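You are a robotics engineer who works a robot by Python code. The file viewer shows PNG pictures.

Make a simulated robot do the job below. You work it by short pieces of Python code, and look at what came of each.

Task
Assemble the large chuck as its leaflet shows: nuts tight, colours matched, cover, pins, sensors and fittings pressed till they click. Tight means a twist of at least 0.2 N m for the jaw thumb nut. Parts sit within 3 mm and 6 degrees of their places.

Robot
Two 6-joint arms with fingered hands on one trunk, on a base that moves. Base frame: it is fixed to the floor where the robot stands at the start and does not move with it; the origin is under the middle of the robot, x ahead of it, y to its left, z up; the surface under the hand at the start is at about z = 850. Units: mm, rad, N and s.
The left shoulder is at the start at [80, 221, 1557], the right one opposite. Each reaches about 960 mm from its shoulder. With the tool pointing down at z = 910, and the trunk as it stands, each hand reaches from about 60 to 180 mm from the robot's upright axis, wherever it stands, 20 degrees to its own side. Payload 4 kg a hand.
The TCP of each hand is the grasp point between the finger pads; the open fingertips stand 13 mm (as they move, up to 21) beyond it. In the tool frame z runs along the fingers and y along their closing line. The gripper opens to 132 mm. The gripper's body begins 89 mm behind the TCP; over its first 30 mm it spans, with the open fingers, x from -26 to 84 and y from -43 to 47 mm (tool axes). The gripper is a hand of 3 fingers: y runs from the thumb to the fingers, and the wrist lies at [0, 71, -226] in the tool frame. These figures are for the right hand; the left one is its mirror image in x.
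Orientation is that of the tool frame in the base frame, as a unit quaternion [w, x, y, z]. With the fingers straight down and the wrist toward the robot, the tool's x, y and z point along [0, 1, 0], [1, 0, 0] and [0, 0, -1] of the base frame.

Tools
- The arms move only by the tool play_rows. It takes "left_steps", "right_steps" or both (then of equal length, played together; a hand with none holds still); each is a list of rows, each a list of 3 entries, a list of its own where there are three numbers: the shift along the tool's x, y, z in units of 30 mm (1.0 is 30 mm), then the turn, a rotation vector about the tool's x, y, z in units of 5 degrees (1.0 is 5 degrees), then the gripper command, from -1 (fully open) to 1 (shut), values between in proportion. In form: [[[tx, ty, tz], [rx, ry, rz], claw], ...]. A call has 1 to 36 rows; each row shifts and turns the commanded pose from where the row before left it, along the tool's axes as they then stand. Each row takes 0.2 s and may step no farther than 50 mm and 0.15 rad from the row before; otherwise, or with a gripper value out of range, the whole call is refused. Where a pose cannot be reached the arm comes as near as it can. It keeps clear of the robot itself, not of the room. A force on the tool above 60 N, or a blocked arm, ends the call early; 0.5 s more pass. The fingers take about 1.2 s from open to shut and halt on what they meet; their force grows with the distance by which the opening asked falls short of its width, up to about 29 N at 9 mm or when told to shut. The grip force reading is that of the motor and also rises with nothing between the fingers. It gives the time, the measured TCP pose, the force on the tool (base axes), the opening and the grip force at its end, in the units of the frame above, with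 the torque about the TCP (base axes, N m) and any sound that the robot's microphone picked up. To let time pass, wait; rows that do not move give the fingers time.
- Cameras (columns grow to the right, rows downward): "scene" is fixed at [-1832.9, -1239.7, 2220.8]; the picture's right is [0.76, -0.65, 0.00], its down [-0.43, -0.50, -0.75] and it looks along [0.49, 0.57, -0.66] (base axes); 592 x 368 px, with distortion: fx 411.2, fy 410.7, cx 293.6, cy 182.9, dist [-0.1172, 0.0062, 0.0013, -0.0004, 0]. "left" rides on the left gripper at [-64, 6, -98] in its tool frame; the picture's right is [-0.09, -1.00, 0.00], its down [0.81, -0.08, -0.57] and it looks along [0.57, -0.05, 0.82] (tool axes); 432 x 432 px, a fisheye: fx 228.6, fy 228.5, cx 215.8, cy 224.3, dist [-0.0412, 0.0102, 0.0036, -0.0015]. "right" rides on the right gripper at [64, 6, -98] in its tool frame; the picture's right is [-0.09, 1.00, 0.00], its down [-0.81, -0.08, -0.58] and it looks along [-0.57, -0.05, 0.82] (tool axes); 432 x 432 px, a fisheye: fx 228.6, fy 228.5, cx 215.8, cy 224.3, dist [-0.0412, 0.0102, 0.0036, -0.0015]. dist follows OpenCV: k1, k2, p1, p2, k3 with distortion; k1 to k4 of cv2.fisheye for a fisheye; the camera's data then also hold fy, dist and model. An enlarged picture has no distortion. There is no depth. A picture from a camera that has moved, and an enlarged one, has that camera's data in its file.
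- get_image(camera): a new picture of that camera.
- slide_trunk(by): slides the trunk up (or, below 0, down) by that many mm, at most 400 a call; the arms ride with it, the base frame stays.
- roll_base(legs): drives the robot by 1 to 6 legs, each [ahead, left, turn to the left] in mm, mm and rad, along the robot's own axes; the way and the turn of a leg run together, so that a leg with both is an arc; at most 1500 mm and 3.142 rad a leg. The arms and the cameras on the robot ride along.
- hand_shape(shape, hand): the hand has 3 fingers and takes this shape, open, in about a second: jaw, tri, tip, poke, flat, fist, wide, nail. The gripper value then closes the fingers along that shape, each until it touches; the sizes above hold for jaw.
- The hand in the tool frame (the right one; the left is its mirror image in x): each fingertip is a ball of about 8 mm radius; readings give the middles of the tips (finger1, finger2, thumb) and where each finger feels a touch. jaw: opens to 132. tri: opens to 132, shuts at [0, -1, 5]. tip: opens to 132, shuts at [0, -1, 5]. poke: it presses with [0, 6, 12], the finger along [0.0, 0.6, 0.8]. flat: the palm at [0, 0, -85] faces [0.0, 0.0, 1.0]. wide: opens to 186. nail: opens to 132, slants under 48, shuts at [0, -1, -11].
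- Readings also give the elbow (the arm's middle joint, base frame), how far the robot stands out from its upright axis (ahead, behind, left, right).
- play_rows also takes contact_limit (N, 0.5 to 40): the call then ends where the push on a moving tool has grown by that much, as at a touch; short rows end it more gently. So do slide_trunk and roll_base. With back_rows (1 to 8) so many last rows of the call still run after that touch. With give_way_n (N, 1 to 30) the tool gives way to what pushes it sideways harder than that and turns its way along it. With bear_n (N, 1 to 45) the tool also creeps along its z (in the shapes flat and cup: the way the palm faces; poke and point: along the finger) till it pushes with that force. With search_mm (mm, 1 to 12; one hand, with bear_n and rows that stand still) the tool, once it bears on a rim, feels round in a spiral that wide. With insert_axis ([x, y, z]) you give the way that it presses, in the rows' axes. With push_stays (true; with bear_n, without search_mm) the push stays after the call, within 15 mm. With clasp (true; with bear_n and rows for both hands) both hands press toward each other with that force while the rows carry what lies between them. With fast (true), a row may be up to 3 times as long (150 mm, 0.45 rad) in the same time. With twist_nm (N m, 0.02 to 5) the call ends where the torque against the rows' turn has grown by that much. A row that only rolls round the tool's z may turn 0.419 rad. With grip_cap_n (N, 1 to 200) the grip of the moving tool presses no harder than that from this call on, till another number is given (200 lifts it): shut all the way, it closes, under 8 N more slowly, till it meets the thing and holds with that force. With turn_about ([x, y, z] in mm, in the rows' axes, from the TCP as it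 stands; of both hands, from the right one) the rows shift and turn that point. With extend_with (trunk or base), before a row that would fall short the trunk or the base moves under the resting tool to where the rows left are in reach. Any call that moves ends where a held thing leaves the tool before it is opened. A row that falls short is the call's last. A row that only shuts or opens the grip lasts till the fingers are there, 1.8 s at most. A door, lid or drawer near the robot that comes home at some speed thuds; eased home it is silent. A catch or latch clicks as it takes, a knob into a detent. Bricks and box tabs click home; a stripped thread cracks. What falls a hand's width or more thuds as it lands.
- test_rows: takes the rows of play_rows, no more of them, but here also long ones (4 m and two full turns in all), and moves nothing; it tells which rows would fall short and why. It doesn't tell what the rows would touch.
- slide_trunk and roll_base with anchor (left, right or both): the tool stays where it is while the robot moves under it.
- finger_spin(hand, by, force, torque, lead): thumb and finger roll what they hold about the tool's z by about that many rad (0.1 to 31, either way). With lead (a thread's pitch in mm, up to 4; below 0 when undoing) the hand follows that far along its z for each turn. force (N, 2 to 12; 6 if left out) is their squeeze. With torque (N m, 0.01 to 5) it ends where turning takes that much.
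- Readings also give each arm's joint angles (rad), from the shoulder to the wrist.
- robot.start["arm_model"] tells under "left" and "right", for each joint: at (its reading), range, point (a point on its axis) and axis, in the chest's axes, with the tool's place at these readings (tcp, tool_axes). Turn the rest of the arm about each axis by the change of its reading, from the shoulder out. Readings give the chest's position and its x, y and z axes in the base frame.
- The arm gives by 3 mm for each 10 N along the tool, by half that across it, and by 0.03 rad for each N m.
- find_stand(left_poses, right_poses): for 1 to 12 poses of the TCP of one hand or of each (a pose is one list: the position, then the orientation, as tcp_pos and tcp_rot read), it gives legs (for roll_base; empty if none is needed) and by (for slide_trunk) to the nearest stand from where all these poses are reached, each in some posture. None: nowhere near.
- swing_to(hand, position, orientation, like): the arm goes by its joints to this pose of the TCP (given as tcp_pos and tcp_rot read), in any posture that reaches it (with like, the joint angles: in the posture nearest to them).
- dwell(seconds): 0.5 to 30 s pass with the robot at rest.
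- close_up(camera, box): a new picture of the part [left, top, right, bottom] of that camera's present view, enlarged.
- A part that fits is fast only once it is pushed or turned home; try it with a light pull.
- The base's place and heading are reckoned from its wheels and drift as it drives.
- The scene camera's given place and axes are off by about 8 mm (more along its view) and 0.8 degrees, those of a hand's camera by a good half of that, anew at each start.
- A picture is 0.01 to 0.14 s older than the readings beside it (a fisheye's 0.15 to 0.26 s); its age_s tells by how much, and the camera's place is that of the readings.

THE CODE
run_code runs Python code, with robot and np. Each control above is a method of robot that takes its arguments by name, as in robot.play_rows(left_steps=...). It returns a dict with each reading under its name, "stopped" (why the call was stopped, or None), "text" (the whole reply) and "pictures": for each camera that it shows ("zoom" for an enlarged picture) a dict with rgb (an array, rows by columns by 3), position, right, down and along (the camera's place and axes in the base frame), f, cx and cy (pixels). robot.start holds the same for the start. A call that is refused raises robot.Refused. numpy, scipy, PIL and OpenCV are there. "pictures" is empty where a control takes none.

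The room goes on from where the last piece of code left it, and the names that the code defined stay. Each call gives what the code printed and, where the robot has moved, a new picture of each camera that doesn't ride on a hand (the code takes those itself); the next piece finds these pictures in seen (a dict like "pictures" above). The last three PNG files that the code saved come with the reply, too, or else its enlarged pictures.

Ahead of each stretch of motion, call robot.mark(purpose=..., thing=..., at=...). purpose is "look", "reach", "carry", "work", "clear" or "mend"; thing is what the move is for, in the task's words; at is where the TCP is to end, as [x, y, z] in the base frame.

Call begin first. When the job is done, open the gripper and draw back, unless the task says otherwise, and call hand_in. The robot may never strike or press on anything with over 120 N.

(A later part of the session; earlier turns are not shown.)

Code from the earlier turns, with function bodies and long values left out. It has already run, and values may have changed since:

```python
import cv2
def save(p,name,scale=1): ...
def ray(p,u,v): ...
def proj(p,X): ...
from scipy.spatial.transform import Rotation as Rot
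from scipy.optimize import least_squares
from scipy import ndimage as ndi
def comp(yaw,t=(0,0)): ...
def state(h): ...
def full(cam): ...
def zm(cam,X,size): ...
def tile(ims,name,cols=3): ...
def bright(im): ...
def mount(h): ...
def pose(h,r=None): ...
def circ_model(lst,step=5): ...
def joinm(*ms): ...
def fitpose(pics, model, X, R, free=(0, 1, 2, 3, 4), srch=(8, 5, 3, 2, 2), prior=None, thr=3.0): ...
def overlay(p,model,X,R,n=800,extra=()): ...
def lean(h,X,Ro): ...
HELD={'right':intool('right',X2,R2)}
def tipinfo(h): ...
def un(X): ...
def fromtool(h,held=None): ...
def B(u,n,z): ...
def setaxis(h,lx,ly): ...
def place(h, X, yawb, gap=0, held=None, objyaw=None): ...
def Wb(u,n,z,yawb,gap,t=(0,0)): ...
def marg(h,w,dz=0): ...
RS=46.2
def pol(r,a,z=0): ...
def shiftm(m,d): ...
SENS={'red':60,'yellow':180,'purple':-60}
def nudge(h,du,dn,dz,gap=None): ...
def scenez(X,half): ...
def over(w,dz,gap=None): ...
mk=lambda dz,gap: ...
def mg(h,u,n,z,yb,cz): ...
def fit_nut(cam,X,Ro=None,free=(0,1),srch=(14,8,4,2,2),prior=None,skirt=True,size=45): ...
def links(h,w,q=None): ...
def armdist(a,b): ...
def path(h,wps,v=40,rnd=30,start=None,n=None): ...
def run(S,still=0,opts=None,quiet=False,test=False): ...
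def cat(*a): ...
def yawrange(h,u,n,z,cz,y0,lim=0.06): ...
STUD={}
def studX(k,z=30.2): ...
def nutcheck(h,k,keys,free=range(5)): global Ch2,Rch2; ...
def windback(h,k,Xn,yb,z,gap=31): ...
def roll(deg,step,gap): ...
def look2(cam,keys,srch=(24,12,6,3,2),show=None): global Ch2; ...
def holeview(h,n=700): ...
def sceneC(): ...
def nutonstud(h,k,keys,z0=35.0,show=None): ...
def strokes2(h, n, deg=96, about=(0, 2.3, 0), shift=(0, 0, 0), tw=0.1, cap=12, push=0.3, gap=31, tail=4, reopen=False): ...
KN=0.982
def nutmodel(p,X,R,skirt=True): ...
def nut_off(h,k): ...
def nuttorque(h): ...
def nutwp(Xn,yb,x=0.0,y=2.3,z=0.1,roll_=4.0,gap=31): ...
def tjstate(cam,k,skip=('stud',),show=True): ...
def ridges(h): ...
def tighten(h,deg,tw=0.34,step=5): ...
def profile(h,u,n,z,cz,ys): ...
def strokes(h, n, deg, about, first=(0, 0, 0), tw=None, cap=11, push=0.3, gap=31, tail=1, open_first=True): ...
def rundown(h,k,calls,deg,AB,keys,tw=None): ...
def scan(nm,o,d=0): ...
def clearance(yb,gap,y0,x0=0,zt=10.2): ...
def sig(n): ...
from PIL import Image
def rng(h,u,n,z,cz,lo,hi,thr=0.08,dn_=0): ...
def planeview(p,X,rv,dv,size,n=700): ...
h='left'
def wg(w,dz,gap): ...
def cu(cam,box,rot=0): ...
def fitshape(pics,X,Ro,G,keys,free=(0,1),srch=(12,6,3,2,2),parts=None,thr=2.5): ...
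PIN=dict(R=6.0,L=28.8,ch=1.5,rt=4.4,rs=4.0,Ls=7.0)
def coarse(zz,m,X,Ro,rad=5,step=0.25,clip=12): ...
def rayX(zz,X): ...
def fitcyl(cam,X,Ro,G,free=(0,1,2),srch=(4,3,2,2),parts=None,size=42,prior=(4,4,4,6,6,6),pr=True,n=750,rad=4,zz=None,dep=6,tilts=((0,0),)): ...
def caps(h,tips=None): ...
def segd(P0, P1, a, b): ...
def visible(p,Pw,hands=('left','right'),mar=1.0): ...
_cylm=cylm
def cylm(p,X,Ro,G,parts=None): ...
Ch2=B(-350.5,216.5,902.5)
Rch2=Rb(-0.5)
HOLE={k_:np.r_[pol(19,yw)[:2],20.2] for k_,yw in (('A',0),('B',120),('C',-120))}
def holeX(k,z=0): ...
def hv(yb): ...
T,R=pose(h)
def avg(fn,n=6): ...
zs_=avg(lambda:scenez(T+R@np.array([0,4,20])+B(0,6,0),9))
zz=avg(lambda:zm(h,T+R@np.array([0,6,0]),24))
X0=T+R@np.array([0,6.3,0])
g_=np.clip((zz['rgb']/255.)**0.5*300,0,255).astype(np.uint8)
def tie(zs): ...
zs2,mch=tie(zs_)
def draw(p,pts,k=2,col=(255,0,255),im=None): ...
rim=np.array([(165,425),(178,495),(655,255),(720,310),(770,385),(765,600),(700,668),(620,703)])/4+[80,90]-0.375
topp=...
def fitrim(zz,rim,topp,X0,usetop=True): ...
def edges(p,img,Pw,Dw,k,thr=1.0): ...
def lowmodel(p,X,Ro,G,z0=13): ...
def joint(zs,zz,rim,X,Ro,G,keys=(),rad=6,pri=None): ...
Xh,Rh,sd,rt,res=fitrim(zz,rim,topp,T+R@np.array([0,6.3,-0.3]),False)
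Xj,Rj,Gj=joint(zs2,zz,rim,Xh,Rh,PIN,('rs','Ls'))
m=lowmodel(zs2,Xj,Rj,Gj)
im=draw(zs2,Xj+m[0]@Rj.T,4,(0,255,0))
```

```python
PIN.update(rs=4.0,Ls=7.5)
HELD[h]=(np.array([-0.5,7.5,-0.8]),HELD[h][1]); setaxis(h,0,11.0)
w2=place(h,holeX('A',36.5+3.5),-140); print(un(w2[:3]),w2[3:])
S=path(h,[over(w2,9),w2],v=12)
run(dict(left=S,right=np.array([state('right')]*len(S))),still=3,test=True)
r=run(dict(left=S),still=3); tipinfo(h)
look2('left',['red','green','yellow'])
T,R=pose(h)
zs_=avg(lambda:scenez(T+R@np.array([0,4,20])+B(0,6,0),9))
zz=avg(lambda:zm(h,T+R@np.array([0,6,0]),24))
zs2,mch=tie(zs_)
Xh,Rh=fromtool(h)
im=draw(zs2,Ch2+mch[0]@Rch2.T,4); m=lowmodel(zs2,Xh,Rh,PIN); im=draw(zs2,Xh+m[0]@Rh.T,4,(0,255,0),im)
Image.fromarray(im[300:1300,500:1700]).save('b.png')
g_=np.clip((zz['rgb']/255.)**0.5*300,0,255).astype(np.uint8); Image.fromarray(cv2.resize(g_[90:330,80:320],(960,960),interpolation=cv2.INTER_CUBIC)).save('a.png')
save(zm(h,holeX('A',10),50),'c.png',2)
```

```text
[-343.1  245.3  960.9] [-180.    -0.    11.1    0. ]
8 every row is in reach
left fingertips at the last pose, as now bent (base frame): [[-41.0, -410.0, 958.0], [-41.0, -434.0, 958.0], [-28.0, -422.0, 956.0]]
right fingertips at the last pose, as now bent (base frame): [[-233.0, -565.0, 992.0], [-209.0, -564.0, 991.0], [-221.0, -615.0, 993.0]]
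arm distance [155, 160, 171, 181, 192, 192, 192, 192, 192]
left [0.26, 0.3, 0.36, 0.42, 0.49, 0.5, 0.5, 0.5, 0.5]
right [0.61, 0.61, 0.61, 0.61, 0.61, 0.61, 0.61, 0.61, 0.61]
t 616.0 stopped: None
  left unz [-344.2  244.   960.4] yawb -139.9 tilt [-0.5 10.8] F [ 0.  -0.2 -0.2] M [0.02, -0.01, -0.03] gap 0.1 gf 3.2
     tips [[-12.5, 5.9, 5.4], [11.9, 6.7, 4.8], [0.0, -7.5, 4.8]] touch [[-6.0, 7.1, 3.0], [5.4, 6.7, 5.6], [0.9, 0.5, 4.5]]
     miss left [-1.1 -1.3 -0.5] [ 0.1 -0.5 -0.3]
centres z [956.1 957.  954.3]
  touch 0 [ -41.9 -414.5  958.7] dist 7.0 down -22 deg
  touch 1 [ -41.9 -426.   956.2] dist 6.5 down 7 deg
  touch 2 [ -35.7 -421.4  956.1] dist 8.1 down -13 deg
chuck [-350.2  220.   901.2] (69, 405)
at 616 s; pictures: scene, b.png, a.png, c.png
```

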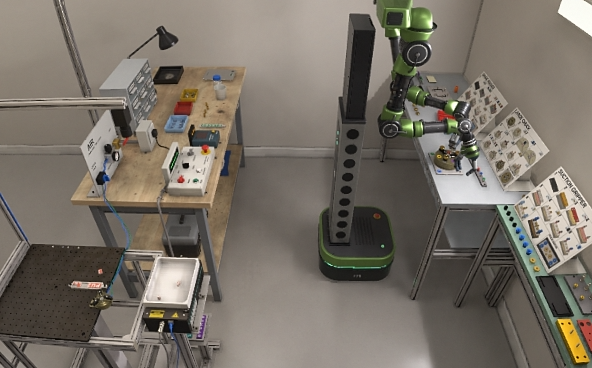

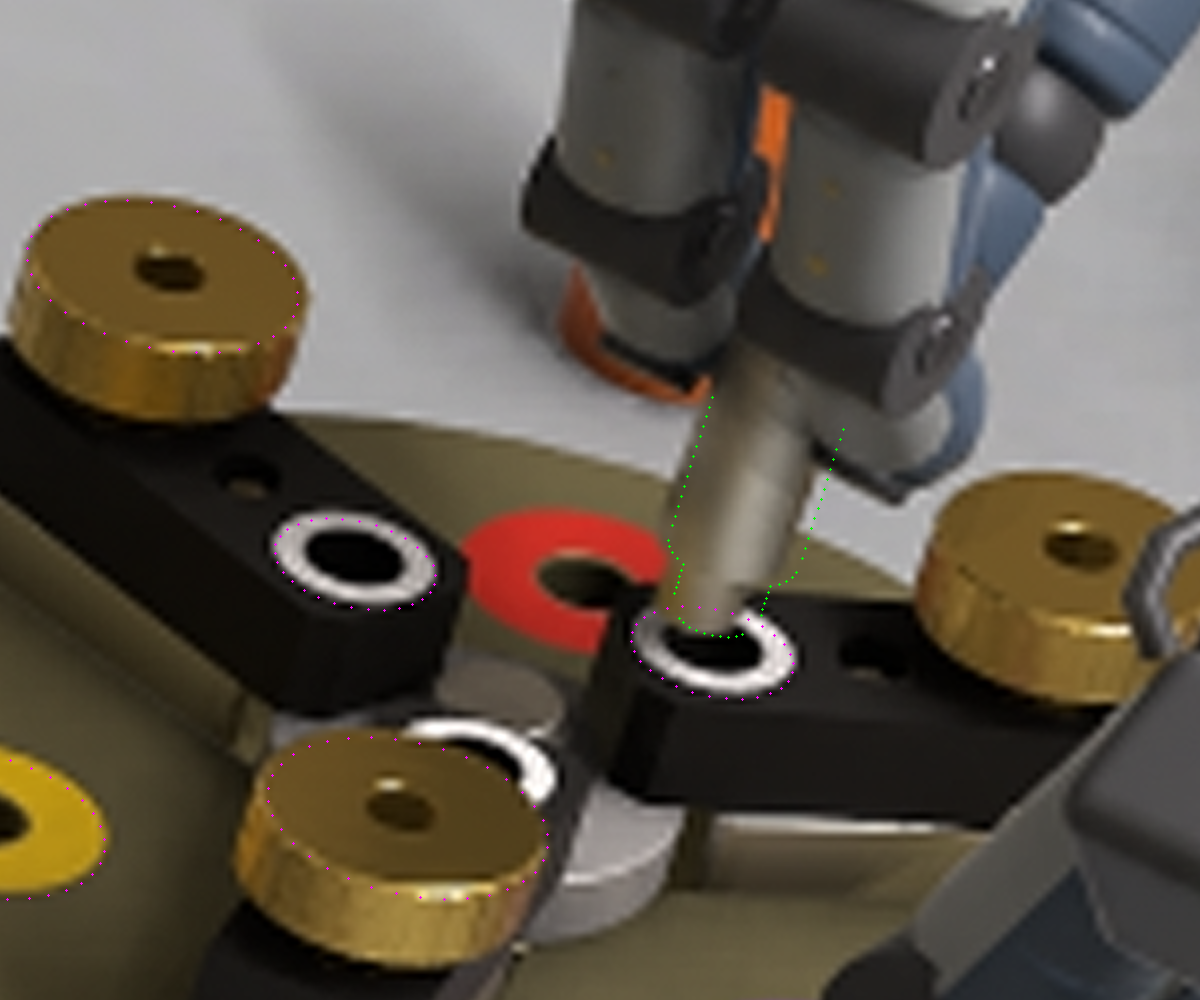

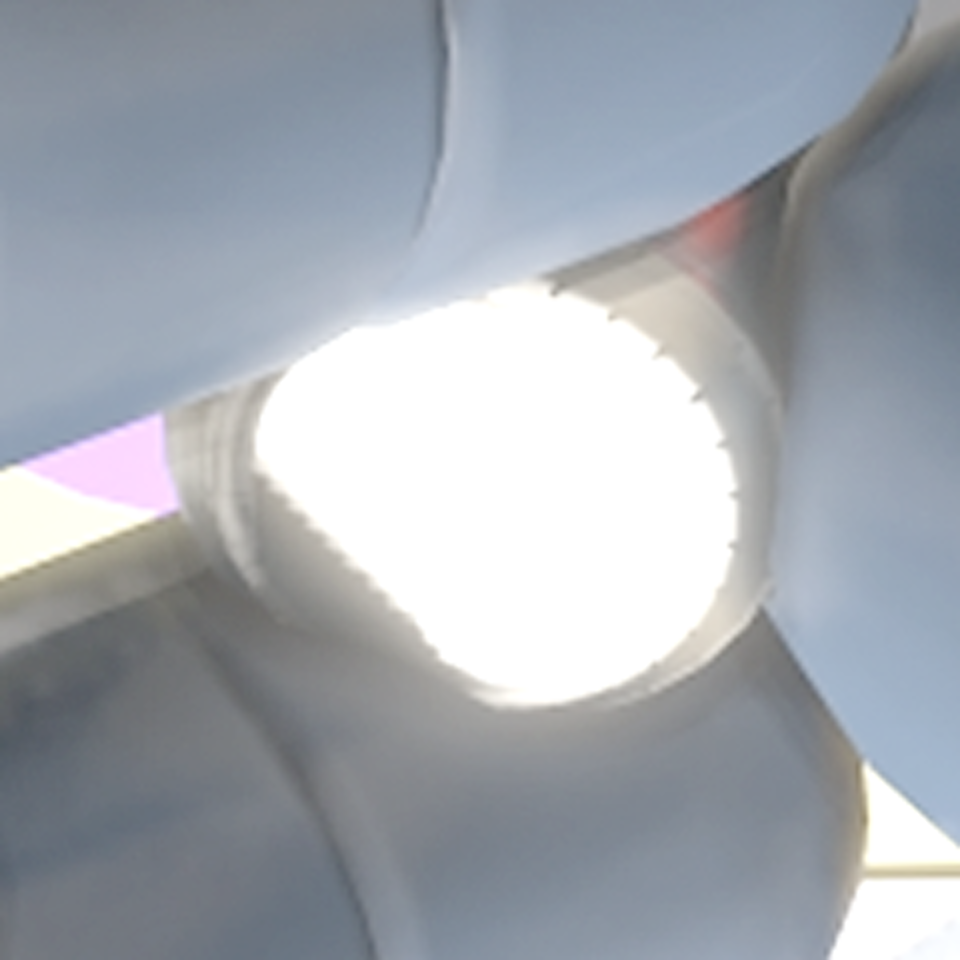

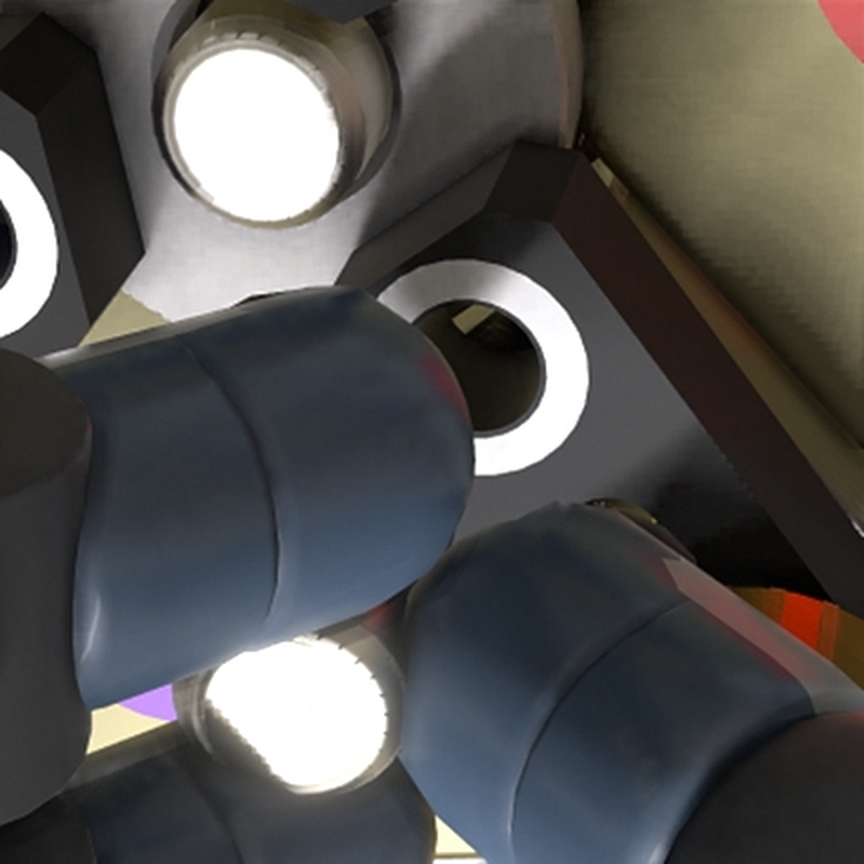

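```python
def pri(X,Ro):
    a=R.T@(X-T); b=R.T@Ro[:,2]; return np.r_[(a[0]-0.0)/0.5,np.degrees(b[0])/1.5]
Xj,Rj,Gj=joint(zs2,zz,rim,Xh,Rh,PIN,(),rad=3,pri=pri); lean(h,Xj,Rj)
print('tip off hole',un(Xj-Rj[:,2]*36.5-holeX('A')))
Xj2,Rj2,_=joint(zs2,zz,rim,Xj,Rj,PIN,(),rad=1); lean(h,Xj2,Rj2)
print('tip off hole',un(Xj2-Rj2[:,2]*36.5-holeX('A')))
m=lowmodel(zs2,Xj,Rj,PIN); im=draw(zs2,Xj+m[0]@Rj.T,4,(0,255,0)); im=draw(zs2,Ch2+mch[0]@Rch2.T,4,im=im)
zl=zm(h,holeX('A',10),50); m=_cylm(zl,Xj,Rj,PIN,('rim','side','bot','stem')); im2=overlay(zl,m,Xj,Rj,800,extra=[holeX('A')+circ_model([(7.43,0)],6)[0]])
tile([cv2.resize(im[550:1100,950:1500],(800,800)),im2],'a.png',2)
```

```text
tilt [0.3 2.2] sd [0.3 0.4] {} rim res [-0.6  0.4 -0.3  0.2 -0.1 -0.   0.2 -0.4] n 40
in tool [-0.64, 7.51, -0.97] axis lean deg (x,y) [1.6 8.9]
tip off hole [-0.3 -3.   4.9]
tilt [0.3 2.2] sd [0.3 0.4] {} rim res [-0.4  0.5 -0.2  0.2 -0.1 -0.   0.2 -0.4] n 33
in tool [-0.61, 7.51, -0.93] axis lean deg (x,y) [1.7 8.9]
tip off hole [-0.3 -3.   4.9]
at 616 s; pictures: a.png
```

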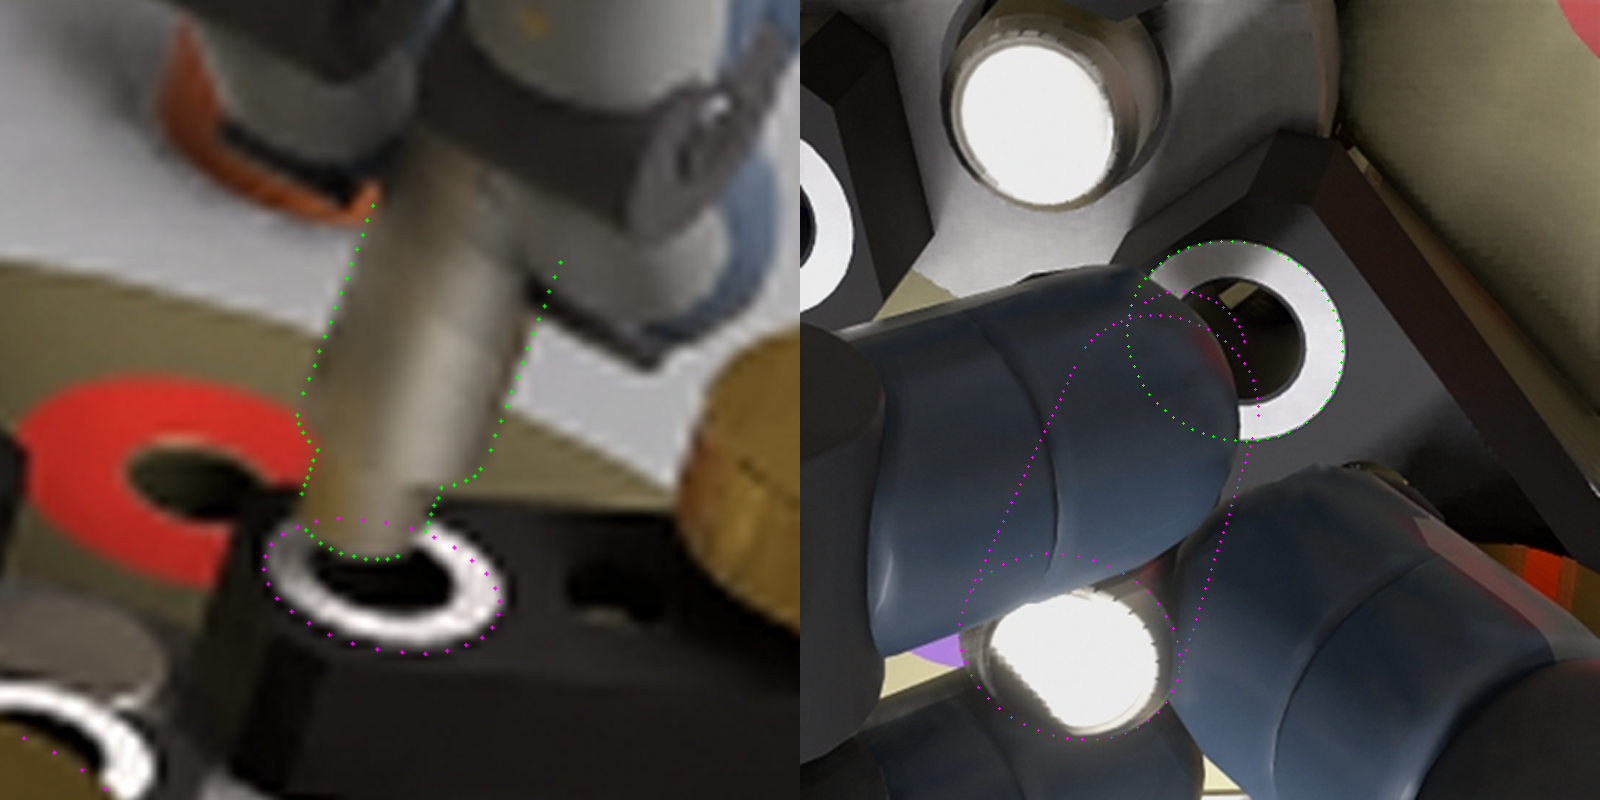

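```python
print(mount('right'))
def campos(hh,w):
    return w[:3]+comp(w[3],w[4:6])@mount(hh)[0]
def seefrom(hh,w,Pw,tips):
    Rw=comp(w[3],w[4:6]); P1=(np.atleast_2d(Pw)-w[:3])@Rw; P0=np.tile(mount(hh)[0],(len(P1),1)); return min((segd(P0,P1,a,b)-rr).min() for a,b,rr in caps(hh,tips))
tipsR=[[12,24,5],[-12,24,5],[0,-24,4]]
Lws=[place(h,holeX('A',40),-140),place(h,holeX('B',40),-150),place(h,holeX('C',40),-125),Wb(-242,380,890,-155,0)]
Lls=[links('left',w_) for w_ in Lws]
tg=np.array([holeX(k_,z_) for k_ in 'ABC' for z_ in (0,20)])
for u,n,z in ((-520,400,960),(-550,380,960),(-560,400,940),(-500,420,940),(-580,350,950)):
    for yb in (130,145,160,175,190,200,210):
        w_=Wb(u,n,z,yb,32); mgn=marg('right',w_)[0]
        if mgn<0.05: continue
        c=campos('right',w_); d=un(holeX('A')-c); Lr=links('right',w_)
        print(u,n,z,yb,'marg',mgn,'free %.0f'%seefrom('right',w_,tg,tipsR),'head %.0f dist %.0f'%(np.degrees(np.arctan2(d[0],d[1])),np.linalg.norm(d)),[round(armdist(l_,Lr)) for l_ in Lls])
```

```text
(array([ 63.7,   6.2, -97.8]), array([[-0.1, -0.8, -0.6],
       [ 1. , -0.1, -0.1],
       [-0. , -0.6,  0.8]]))
-520 400 960 130 marg 0.82 free 34 head 117 dist 271 [120, 139, 100, 209]
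-520 400 960 145 marg 0.7 free 22 head 118 dist 285 [129, 148, 109, 221]
-520 400 960 160 marg 0.37 free 8 head 120 dist 298 [141, 159, 120, 235]
-520 400 960 190 marg 0.11 free -8 head 125 dist 319 [170, 185, 146, 260]
-520 400 960 200 marg 0.36 free -9 head 127 dist 323 [179, 193, 155, 263]
-520 400 960 210 marg 0.59 free 0 head 129 dist 326 [186, 201, 162, 264]
-550 380 960 130 marg 0.84 free 28 head 110 dist 288 [141, 159, 120, 235]
-550 380 960 145 marg 0.63 free 15 head 112 dist 302 [152, 169, 130, 248]
-550 380 960 160 marg 0.29 free 3 head 113 dist 314 [165, 181, 142, 263]
-550 380 960 190 marg 0.2 free -9 head 119 dist 332 [194, 207, 169, 285]
-550 380 960 200 marg 0.43 free -2 head 121 dist 336 [202, 215, 177, 287]
-550 380 960 210 marg 0.65 free 8 head 123 dist 338 [210, 222, 184, 288]
-560 400 940 130 marg 0.92 free 32 head 113 dist 294 [150, 168, 128, 241]
-560 400 940 145 marg 0.65 free 20 head 115 dist 309 [161, 177, 138, 253]
-560 400 940 160 marg 0.29 free 7 head 116 dist 322 [173, 188, 150, 268]
-560 400 940 190 marg 0.24 free -8 head 121 dist 342 [200, 213, 175, 298]
-560 400 940 200 marg 0.49 free -6 head 123 dist 346 [209, 220, 183, 302]
-560 400 940 210 marg 0.71 free 4 head 125 dist 348 [215, 226, 189, 305]
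-500 420 940 130 marg 0.89 free 39 head 124 dist 255 [107, 128, 88, 189]
-500 420 940 145 marg 0.8 free 28 head 125 dist 270 [116, 136, 97, 199]
-500 420 940 160 marg 0.46 free 16 head 126 dist 284 [128, 147, 108, 213]
-500 420 940 175 marg 0.07 free 3 head 128 dist 297 [142, 159, 120, 230]
-500 420 940 190 marg 0.07 free -8 head 131 dist 307 [155, 172, 133, 244]
-500 420 940 200 marg 0.34 free -8 head 133 dist 313 [164, 180, 141, 250]
-500 420 940 210 marg 0.59 free -8 head 135 dist 317 [172, 187, 148, 253]
-580 350 950 130 marg 0.86 free 22 head 102 dist 302 [166, 182, 143, 261]
-580 350 950 145 marg 0.56 free 9 head 104 dist 315 [177, 192, 154, 275]
-580 350 950 160 marg 0.2 free -3 head 106 dist 327 [191, 204, 167, 292]
-580 350 950 190 marg 0.29 free -3 head 111 dist 342 [220, 231, 194, 312]
-580 350 950 200 marg 0.53 free 6 head 113 dist 344 [229, 238, 202, 313]
-580 350 950 210 marg 0.74 free 13 head 115 dist 345 [236, 245, 208, 313]
at 616 s; pictures: none, as the robot has not moved
```

```python
for u,n,z,yb in ((-560,420,935,158),(-575,425,935,155),(-590,425,935,155),(-550,425,925,160)):
    w_=Wb(u,n,z,yb,32); c=campos('right',w_); d=un(holeX('A')-c); Lr=links('right',w_)
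    print(u,n,z,yb,'marg',marg('right',w_)[0],'free %.0f'%seefrom('right',w_,tg,tipsR),'head %.0f dist %.0f'%(np.degrees(np.arctan2(d[0],d[1])),np.linalg.norm(d)),[round(armdist(l_,Lr)) for l_ in Lls])
wR=Wb(-568,420,935,157,20)
SR=path('right',[Wb(-585,330,975,145,26),wR])
run(dict(right=SR,left=np.array([state('left')]*len(SR))),still=3,test=True)
# leaflet plane check
pl=full('left'); save(pl,'a.png',2)
```

```text
-560 420 935 158 marg 0.36 free 13 head 119 dist 328 [171, 186, 148, 265]
-575 425 935 155 marg 0.4 free 15 head 118 dist 340 [179, 193, 155, 276]
-590 425 935 155 marg 0.36 free 14 head 117 dist 352 [189, 203, 165, 289]
-550 425 925 160 marg 0.35 free 13 head 121 dist 320 [166, 181, 143, 257]
10 every row is in reach
left fingertips at the last pose, as now bent (base frame): [[-41.0, -410.0, 958.0], [-41.0, -434.0, 958.0], [-28.0, -422.0, 956.0]]
right fingertips at the last pose, as now bent (base frame): [[-66.0, -690.0, 929.0], [-45.0, -678.0, 928.0], [-32.0, -729.0, 930.0]]
arm distance [191, 186, 183, 182, 180, 179, 177, 176, 176, 176, 176]
right [0.61, 0.66, 0.62, 0.55, 0.49, 0.44, 0.39, 0.37, 0.37, 0.37, 0.37]
left [0.5, 0.5, 0.5, 0.5, 0.5, 0.5, 0.5, 0.5, 0.5, 0.5, 0.5]
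at 616 s; pictures: scene, a.png
```

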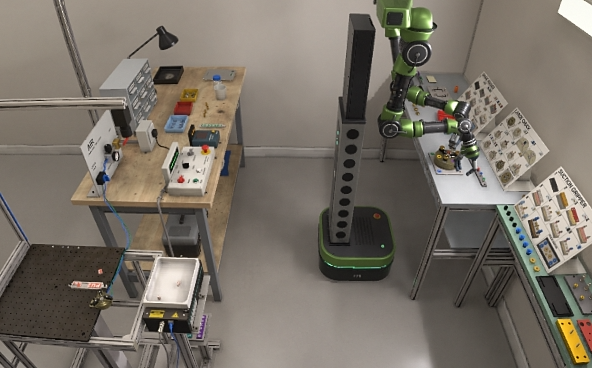

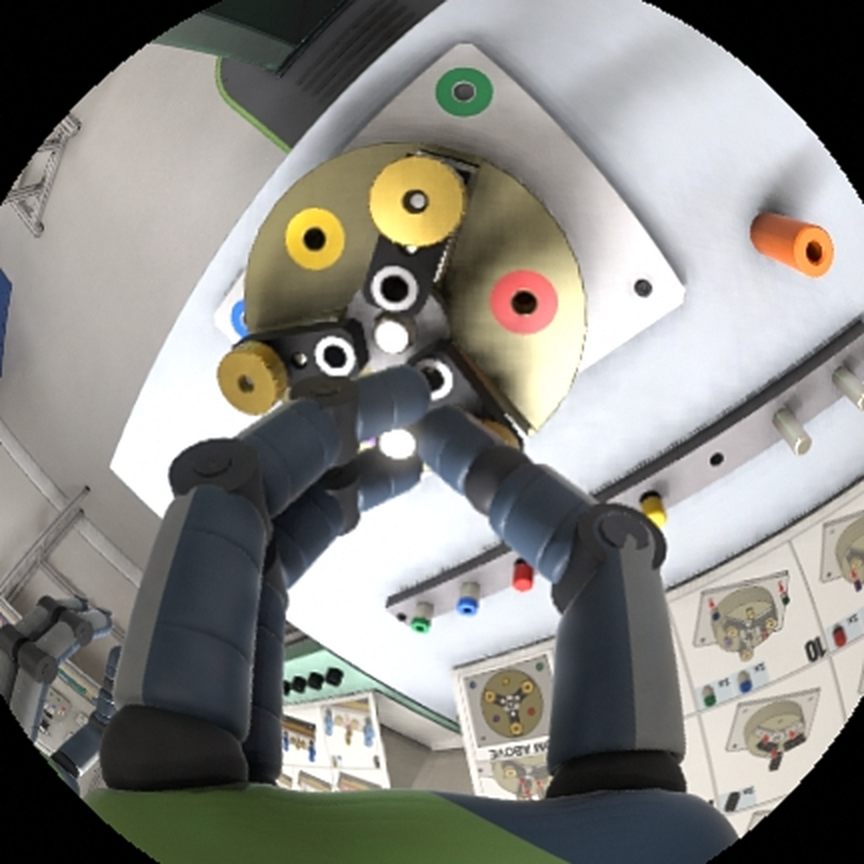

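```python
robot.mark(purpose='look',thing='steel pin',at=[float(x) for x in wR[:3]])
r=run(dict(right=SR),still=3)
zr=avg(lambda:zm('right',holeX('A',14),90),3); save(zr,'a.png',2); save(full('right'),'b.png',2)
```

```text
t 618.4 stopped: None
  right unz [-569.9  420.6  932.9] yawb 156.8 tilt [0. 0.] F [-0.   0.3 -0.2] M [0.0, -0.03, -0.02] gap 19.9 gf 0.1
     miss right [-1.9  0.6 -2.1] [-0.2  0.   0. ]
at 618 s; pictures: scene, a.png, b.png
```

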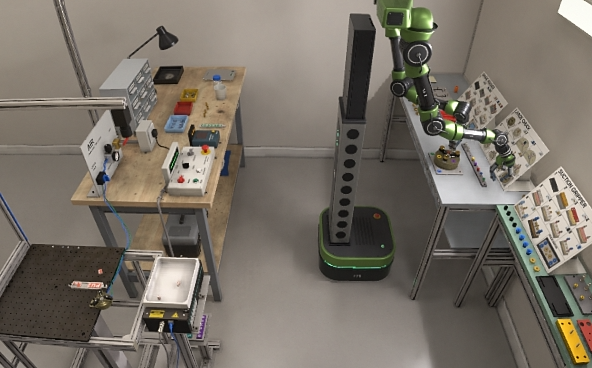

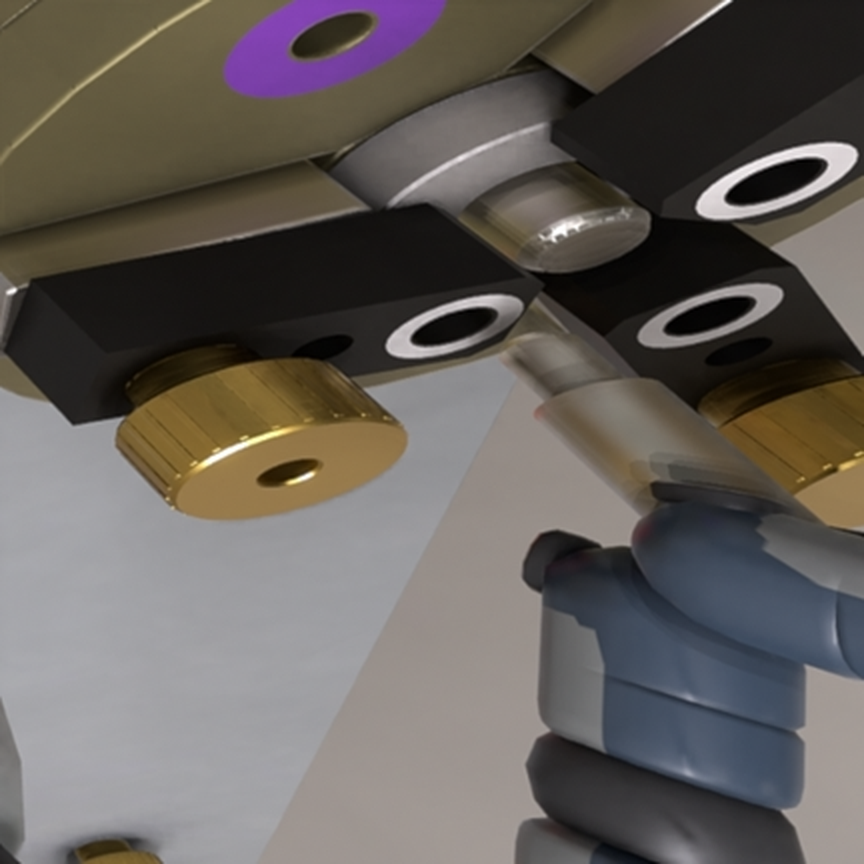

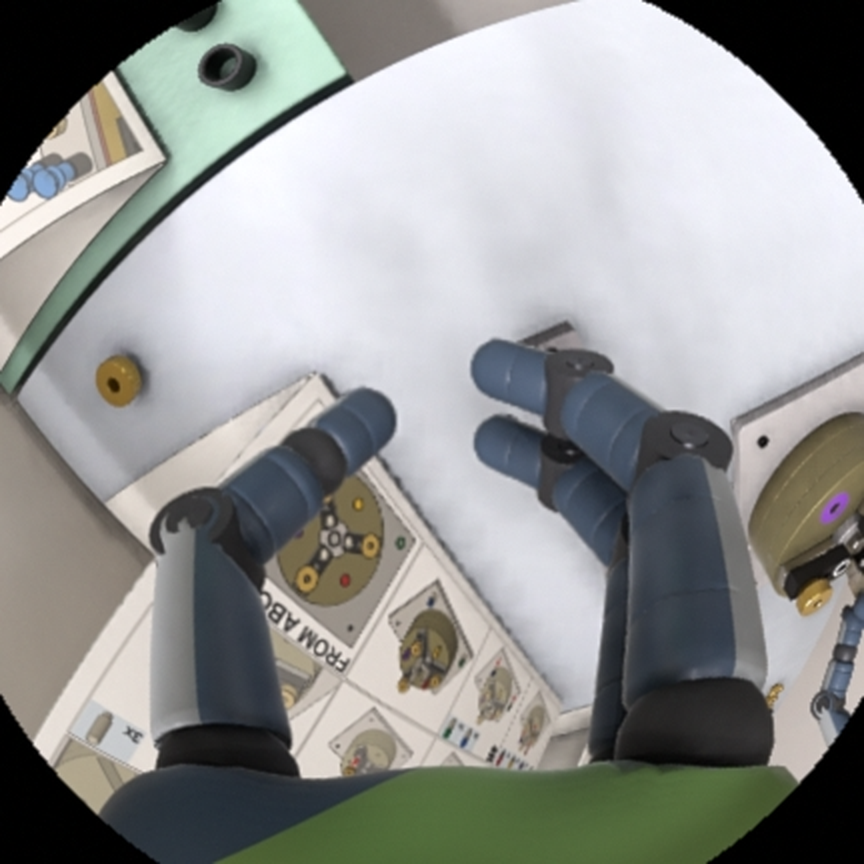

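```python
def tieR(zr,keys='ABC'):
    m=joinm(*[shiftm(circ_model([(7.43,0)],8),HOLE[k_]) for k_ in keys]); X,s=coarse(zr,m,Ch2,Rch2,rad=9,step=0.3,clip=30)
    X,_,n_=fitpose(zr,m,X,Rch2,free=(0,1,2),srch=(3,2,2),prior=[2,2,2,1,1,1]); z2=dict(zr); z2['position']=np.array(zr['position'])-(X-Ch2); z2['t']=-1; return z2,m
def lowm(p,X,Ro,G,z0=13):
    P,D=lowmodel(p,X,Ro,G,z0); return P,D
def joint2(views,zz,rim,X,Ro,G,keys=(),rad=4,pri=None,sig=(0.35,0.15),z0=14,masks=None):
    imgs=[ndi.gaussian_filter(bright(v['rgb']).astype(np.float32),(0.8,0.8,0)) for v in views]; G=dict(G)
    starts=[coarse(v,lowmodel(v,X,Ro,G,z0),X,Ro,rad=rad,step=0.15,clip=20)[0] for v in views]
    x=np.r_[X,Rot.from_matrix(Ro).as_rotvec()[:2],[G[k] for k in keys]]; X0=X.copy(); Ro=Rot.from_rotvec([x[3],x[4],0]).as_matrix()
    for it,k in enumerate((5,4,3,2,2)):
        Rs_=Rot.from_rotvec([x[3],x[4],0]).as_matrix(); data=[]
        for v,img,st,sg in zip(views,imgs,starts,sig):
            Xs=x[:3] if it else st; P,D=lowmodel(v,Xs,Rs_,G,z0); ok,e,nr=edges(v,img,Xs+P@Rs_.T,D@Rs_.T,k,1.5); ok&=visible(v,Xs+P@Rs_.T,mar=1.5)
            data.append((v,ok,e,nr,v['f']/np.linalg.norm(Xs-v['position'])*sg))
        def f(x):
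            Ro=Rot.from_rotvec([x[3],x[4],0]).as_matrix(); G1=dict(G); G1.update(zip(keys,x[5:])); o=[]
            for u,v in rim:
                oo,d=ray(zz,u,v); C=x[:3]-Ro[:,2]*G1['ch']; t=((C-oo)@Ro[:,2])/(d@Ro[:,2]); o.append((np.linalg.norm(oo+t*d-C)-G1['R'])/0.1)
            for v,ok,e,nr,s_ in data:
                P,_=lowmodel(v,x[:3],Ro,G1,z0); o=np.r_[o,((proj(v,x[:3]+P@Ro.T)-e)*nr).sum(1)[ok]/s_]
            o=np.r_[o,(x[:3]-X0)/3]
            return o if pri is None else np.r_[o,pri(x[:3],Ro)]
        s=least_squares(f,x,loss='soft_l1'); x=s.x; G.update(zip(keys,x[5:]))
    cov=np.linalg.inv(s.jac.T@s.jac); Ro=Rot.from_rotvec([x[3],x[4],0]).as_matrix()
    print('tilt',np.degrees(un(Ro[:,2])[:2]),'sd',np.degrees(np.sqrt(np.diag(cov))[3:5]),{k:round(G[k],2) for k in keys},'rim res',s.fun[:len(rim)].round(1),'n',[d[1].sum() for d in data])
    return x[:3],Ro,G
def crop(v,X,im,k,half):
    u,w_=proj(v,X)[0]*k; s=int(half*k*v['f']/np.linalg.norm(X-v['position'])); im=cv2.copyMakeBorder(im,s,s,s,s,0); return cv2.resize(im[int(w_):int(w_)+2*s,int(u):int(u)+2*s],(750,750),interpolation=cv2.INTER_CUBIC)
def show2(views,models,X,Ro,G,C_,z0=14):
    ims=[]
    for v,mc in zip(views,models):
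        k=4 if v['rgb'].shape[1]>500 else 3; vb=dict(v); vb['rgb']=bright(v['rgb']); im=draw(vb,Ch2+mc[0]@Rch2.T,k); im=draw(v,X+lowmodel(v,X,Ro,G,z0)[0]@Ro.T,k,(0,255,0),im); ims.append(crop(v,C_,im,k,26))
    return ims
look2('left',['red','green','yellow']); T,R=pose(h)
zs_=avg(lambda:scenez(T+R@np.array([0,4,20])+B(0,6,0),9)); zs2,mch=tie(zs_)
zz=avg(lambda:zm(h,T+R@np.array([0,6,0]),24),2)
zr=avg(lambda:zm('right',holeX('A',10),90),4); zr2,mr=tieR(zr)
Xh,Rh=fromtool(h)
for keys in ((),('L','Ls','rs')):
    Xj,Rj,Gj=joint2([zs2,zr2],zz,rim,Xh,Rh,PIN,keys,rad=5); lean(h,Xj,Rj); print('tip off hole',un(Xj-Rj[:,2]*(Gj['L']+Gj['Ls'])-holeX('A')))
tile(show2([zs2,zr2],[mch,mr],Xj,Rj,Gj,holeX('A',12)),'a.png',2)
```

```text
chuck [-351.5  220.4  901.2] (60, 405)
tilt [2.8 4.7] sd [0.2 0.1] {} rim res [-2.2 -2.6 -0.2 -0.1 -0.1  0.7  0.6 -0.4] n [np.int64(29), np.int64(27)]
in tool [-0.69, 7.51, -1.19] axis lean deg (x,y) [1.  5.8]
tip off hole [-1.5 -4.3  4.8]
tilt [2.5 5.3] sd [0.5 0.2] {'L': np.float64(28.67), 'Ls': np.float64(7.93), 'rs': np.float64(3.79)} rim res [-1.2 -1.6 -0.1 -0.3 -0.7  0.2  0.4 -0.3] n [np.int64(20), np.int64(31)]
in tool [-0.43, 7.42, -0.85] axis lean deg (x,y) [1.7 5.5]
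tip off hole [-1.4 -4.5  4.4]
at 618 s; pictures: a.png
```

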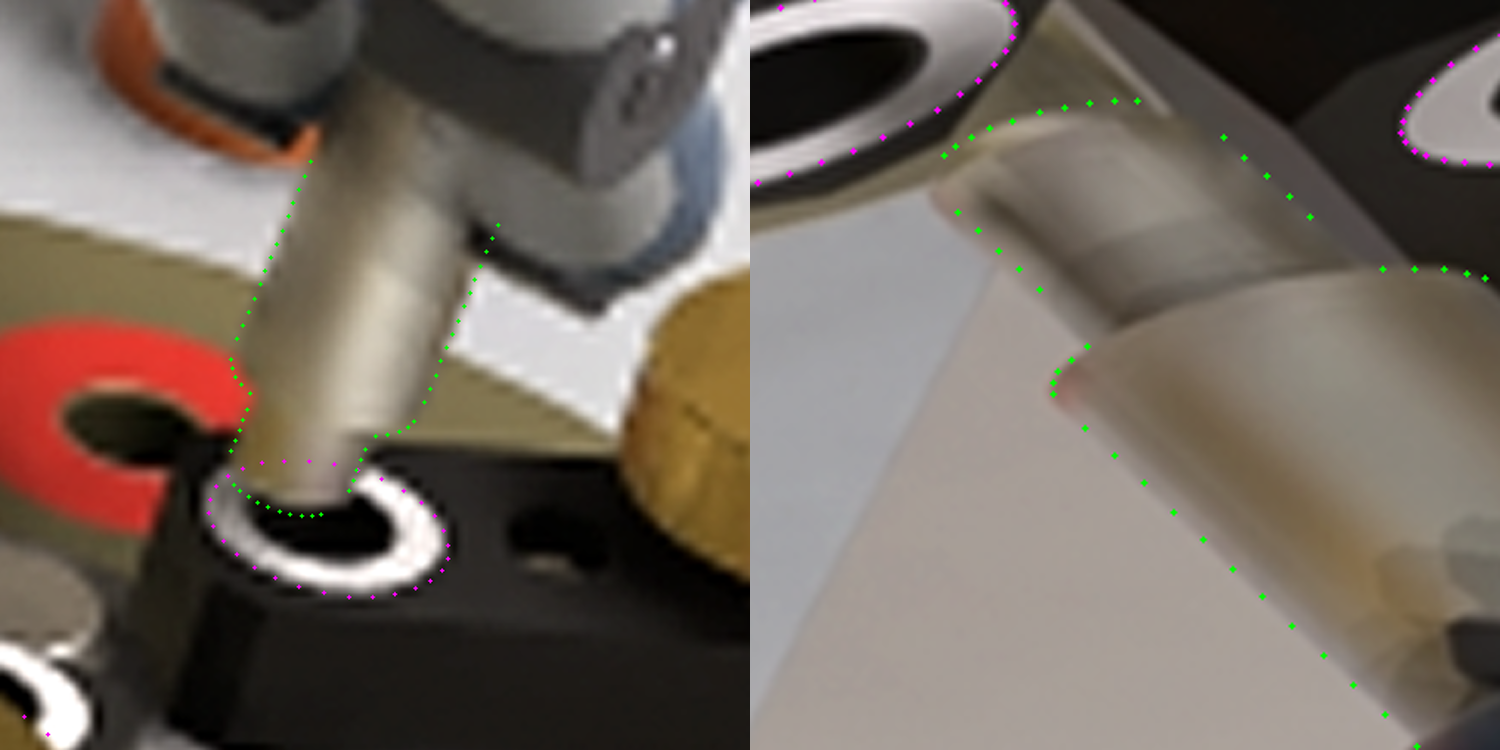

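```python
PIN.update(L=28.8,Ls=7.3,rs=3.85)
Xj,Rj,Gj=joint2([zs2,zr2],zz,rim,Xj,Rj,PIN,(),rad=1); HELD[h]=lean(h,Xj,Rj); LT=PIN['L']+PIN['Ls']
robot.mark(purpose='carry',thing='steel pin',at=[float(x) for x in holeX('A',29)])
w2=place(h,holeX('A',LT+1.8),-138)
r=run(dict(left=path(h,[w2],n=3)),still=2)
def pincheck(k,keys,rimp,G=None,name='a.png'):
    global T,R,zs2,zr2,zz,mch,mr
    G=G or PIN
    look2(h,keys); T,R=pose(h)
    zs_=avg(lambda:scenez(holeX(k,25)+B(0,6,0),9),4); zs2,mch=tie(zs_)
    zz=zm(h,T+R@np.array([0,6,0]),24)
    zr=avg(lambda:zm('right',holeX(k,8),90),3); zr2,mr=tieR(zr)
    Xh,Rh=fromtool(h)
    Xj,Rj,Gj=joint2([zs2,zr2],zz,rimp,Xh,Rh,G,(),rad=2.5); HELD[h]=lean(h,Xj,Rj); print('tip off hole',un(Xj-Rj[:,2]*(G['L']+G['Ls'])-holeX(k)))
    tile(show2([zs2,zr2],[mch,mr],Xj,Rj,Gj,holeX(k,7)),name,2); return Xj,Rj
Xj,Rj=pincheck('A',['red','green','yellow'],rim)
```

```text
tilt [2.6 5. ] sd [0.3 0.1] {} rim res [-1.6 -2.  -0.2 -0.2 -0.4  0.4  0.5 -0.4] n [np.int64(28), np.int64(24)]
in tool [-0.53, 7.46, -0.98] axis lean deg (x,y) [1.3 5.7]
t 619.4 stopped: None
  left unz [-345.2  245.   958.1] yawb -138.0 tilt [-1.5  5.7] F [ 0.3  0.2 -0.4] M [0.02, -0.01, 0.0] gap 0.1 gf 3.5
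     tips [[-12.5, 5.9, 5.4], [11.9, 6.7, 4.8], [0.0, -7.5, 4.8]] touch [[-6.2, 7.0, 4.2], [6.5, 5.7, 4.9], [0.9, -0.1, 4.4]]
     miss left [-0.2 -0.9  0.5] [0. 0. 0.]
chuck [-351.3  219.5  900.7] (86, 405)
tilt [ 0.9 -1. ] sd [0.3 0.1] {} rim res [-2.6 -3.  -0.4 -0.   0.3  1.3  0.9 -0.4] n [np.int64(20), np.int64(29)]
in tool [-0.54, 7.57, -0.92] axis lean deg (x,y) [0.  5.8]
tip off hole [-1.   0.6  2.8]
at 619 s; pictures: scene, a.png
```

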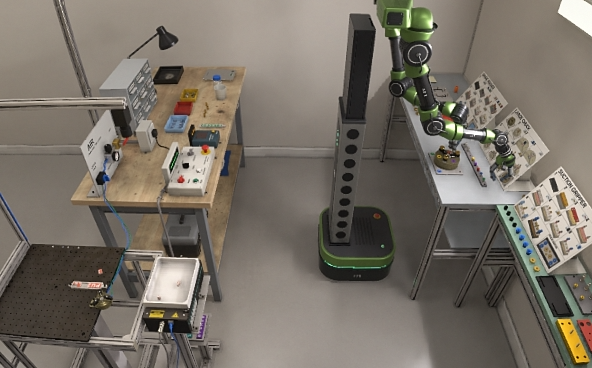

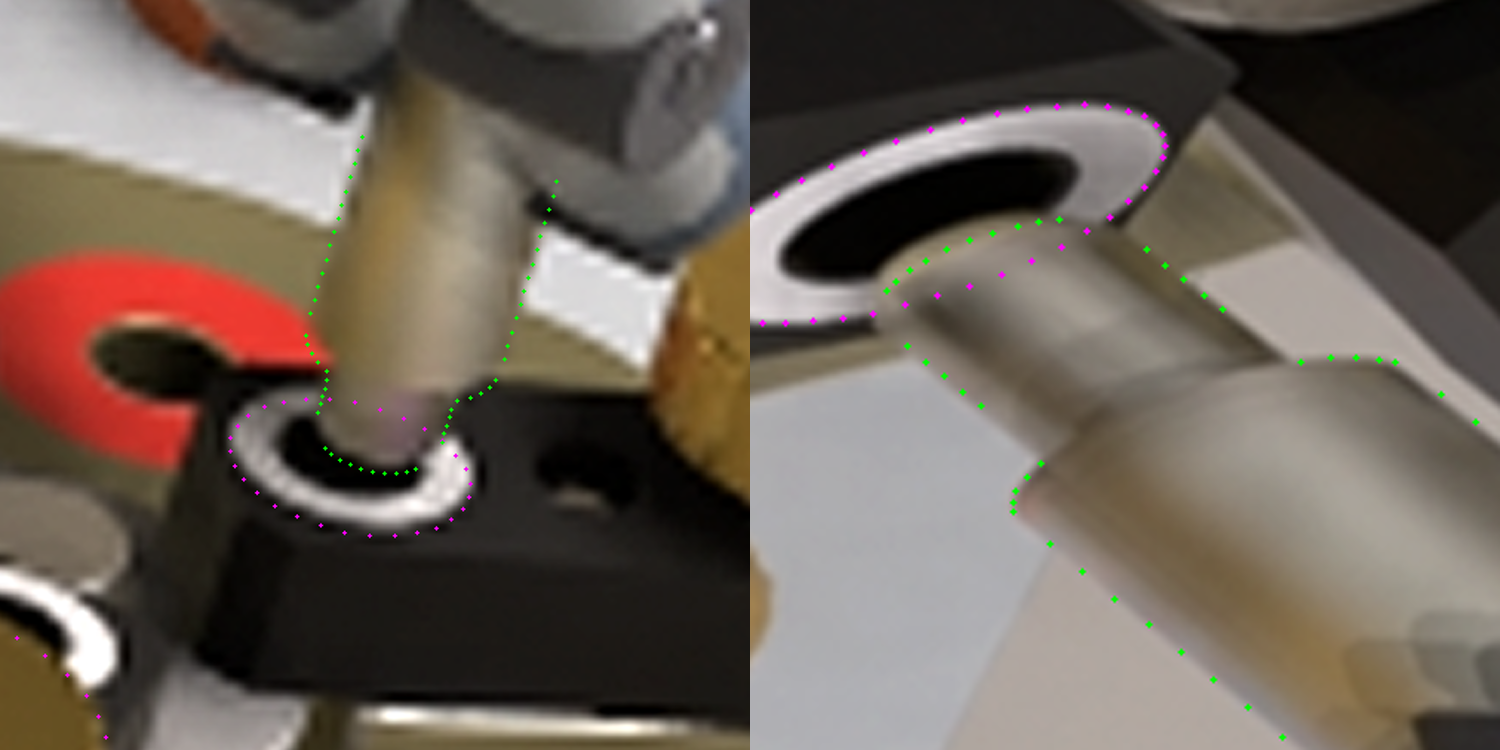

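```python
s0=state(h); s0[6]=0
w=nudge(h,0.85,-0.6,-0.6,0)
S=np.array([s0,w,over(w,-1.5),over(w,-3.5),over(w,-6),over(w,-8),over(w,-10)])
r=run(dict(left=S),still=2,opts=dict(contact_limit=2.5)); print(r.get('heard'),'went down %.1f'%(s0[2]-state(h)[2])); tipinfo(h)
zr=zm('right',holeX('A',8),90); zs_=scenez(holeX('A',25)+B(0,6,0),9)
tile([cv2.resize(zr['rgb'],(750,750)),cv2.resize(zs_['rgb'][:,110:483],(750,750))],'a.png',2)
```

```text
t 621.0 stopped: stopped in row 5 (left hand): the force on the tool changed by as much as was asked; the commanded pose now lies on the row's line, as far along as the tool got
  left unz [-344.4  246.2  955.3] yawb -138.1 tilt [-1.6  5.7] F [ 0.1 -0.3 -1. ] M [-0.02, 0.02, -0.01] gap 0.1 gf 4.1
     tips [[-12.5, 5.9, 5.4], [11.9, 6.7, 4.8], [0.0, -7.5, 4.8]] touch [[-5.8, 6.9, 3.4], [5.8, 5.7, 4.4], [0.4, 0.8, 5.6]]
     miss left [-0.   1.8  7.8] [-0.1 -0.1  0. ]
None went down 2.8
centres z [950.2 951.5 949.8]
  touch 0 [ -40.2 -416.6  952.5] dist 7.1 down -19 deg
  touch 1 [ -38.7 -428.2  951.7] dist 6.2 down -1 deg
  touch 2 [ -34.1 -422.7  949.8] dist 8.3 down -0 deg
at 621 s; pictures: scene, a.png
```

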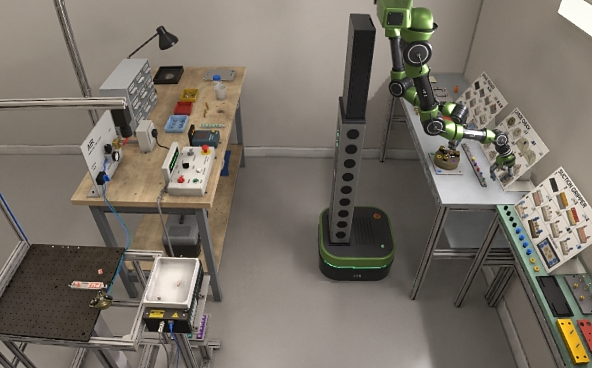

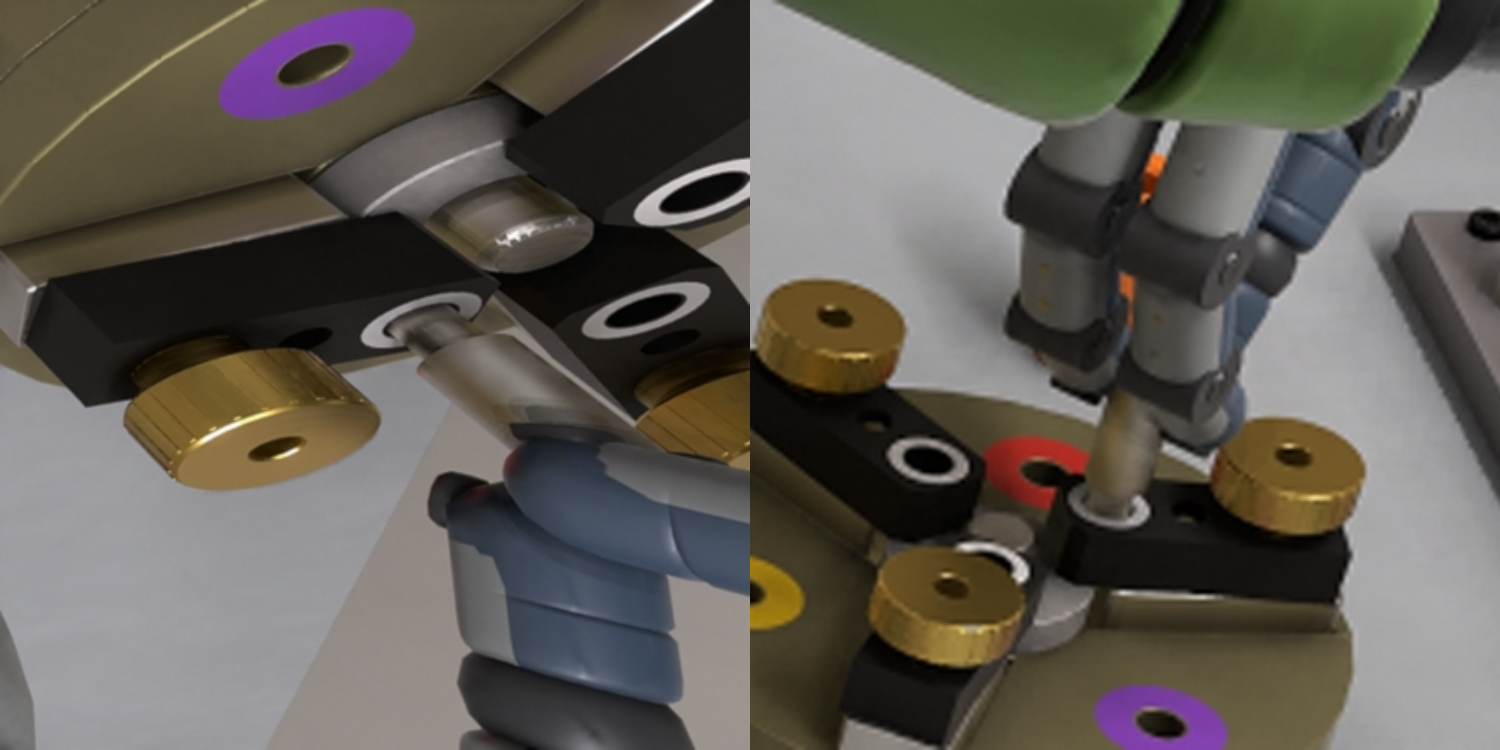

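```python
Xj,Rj=pincheck('A',['red','green','yellow'],rim)
zq=avg(lambda:zm('right',holeX('A',2),30),3); Image.fromarray(cv2.resize(bright(zq['rgb']),(1000,1000),interpolation=cv2.INTER_CUBIC)).save('b.png')
save(zm(h,holeX('A',10),50),'c.png',2)
```

```text
chuck [-351.2  221.   902.4] (64, 405)
tilt [ 1.  -0.6] sd [0.4 0.1] {} rim res [-2.1 -2.7 -0.6 -0.4 -0.4  0.5  0.2 -1. ] n [np.int64(22), np.int64(27)]
in tool [-0.66, 7.49, -1.15] axis lean deg (x,y) [0.3 5.5]
tip off hole [-0.3 -0.  -1.5]
at 621 s; pictures: a.png, b.png, c.png
```

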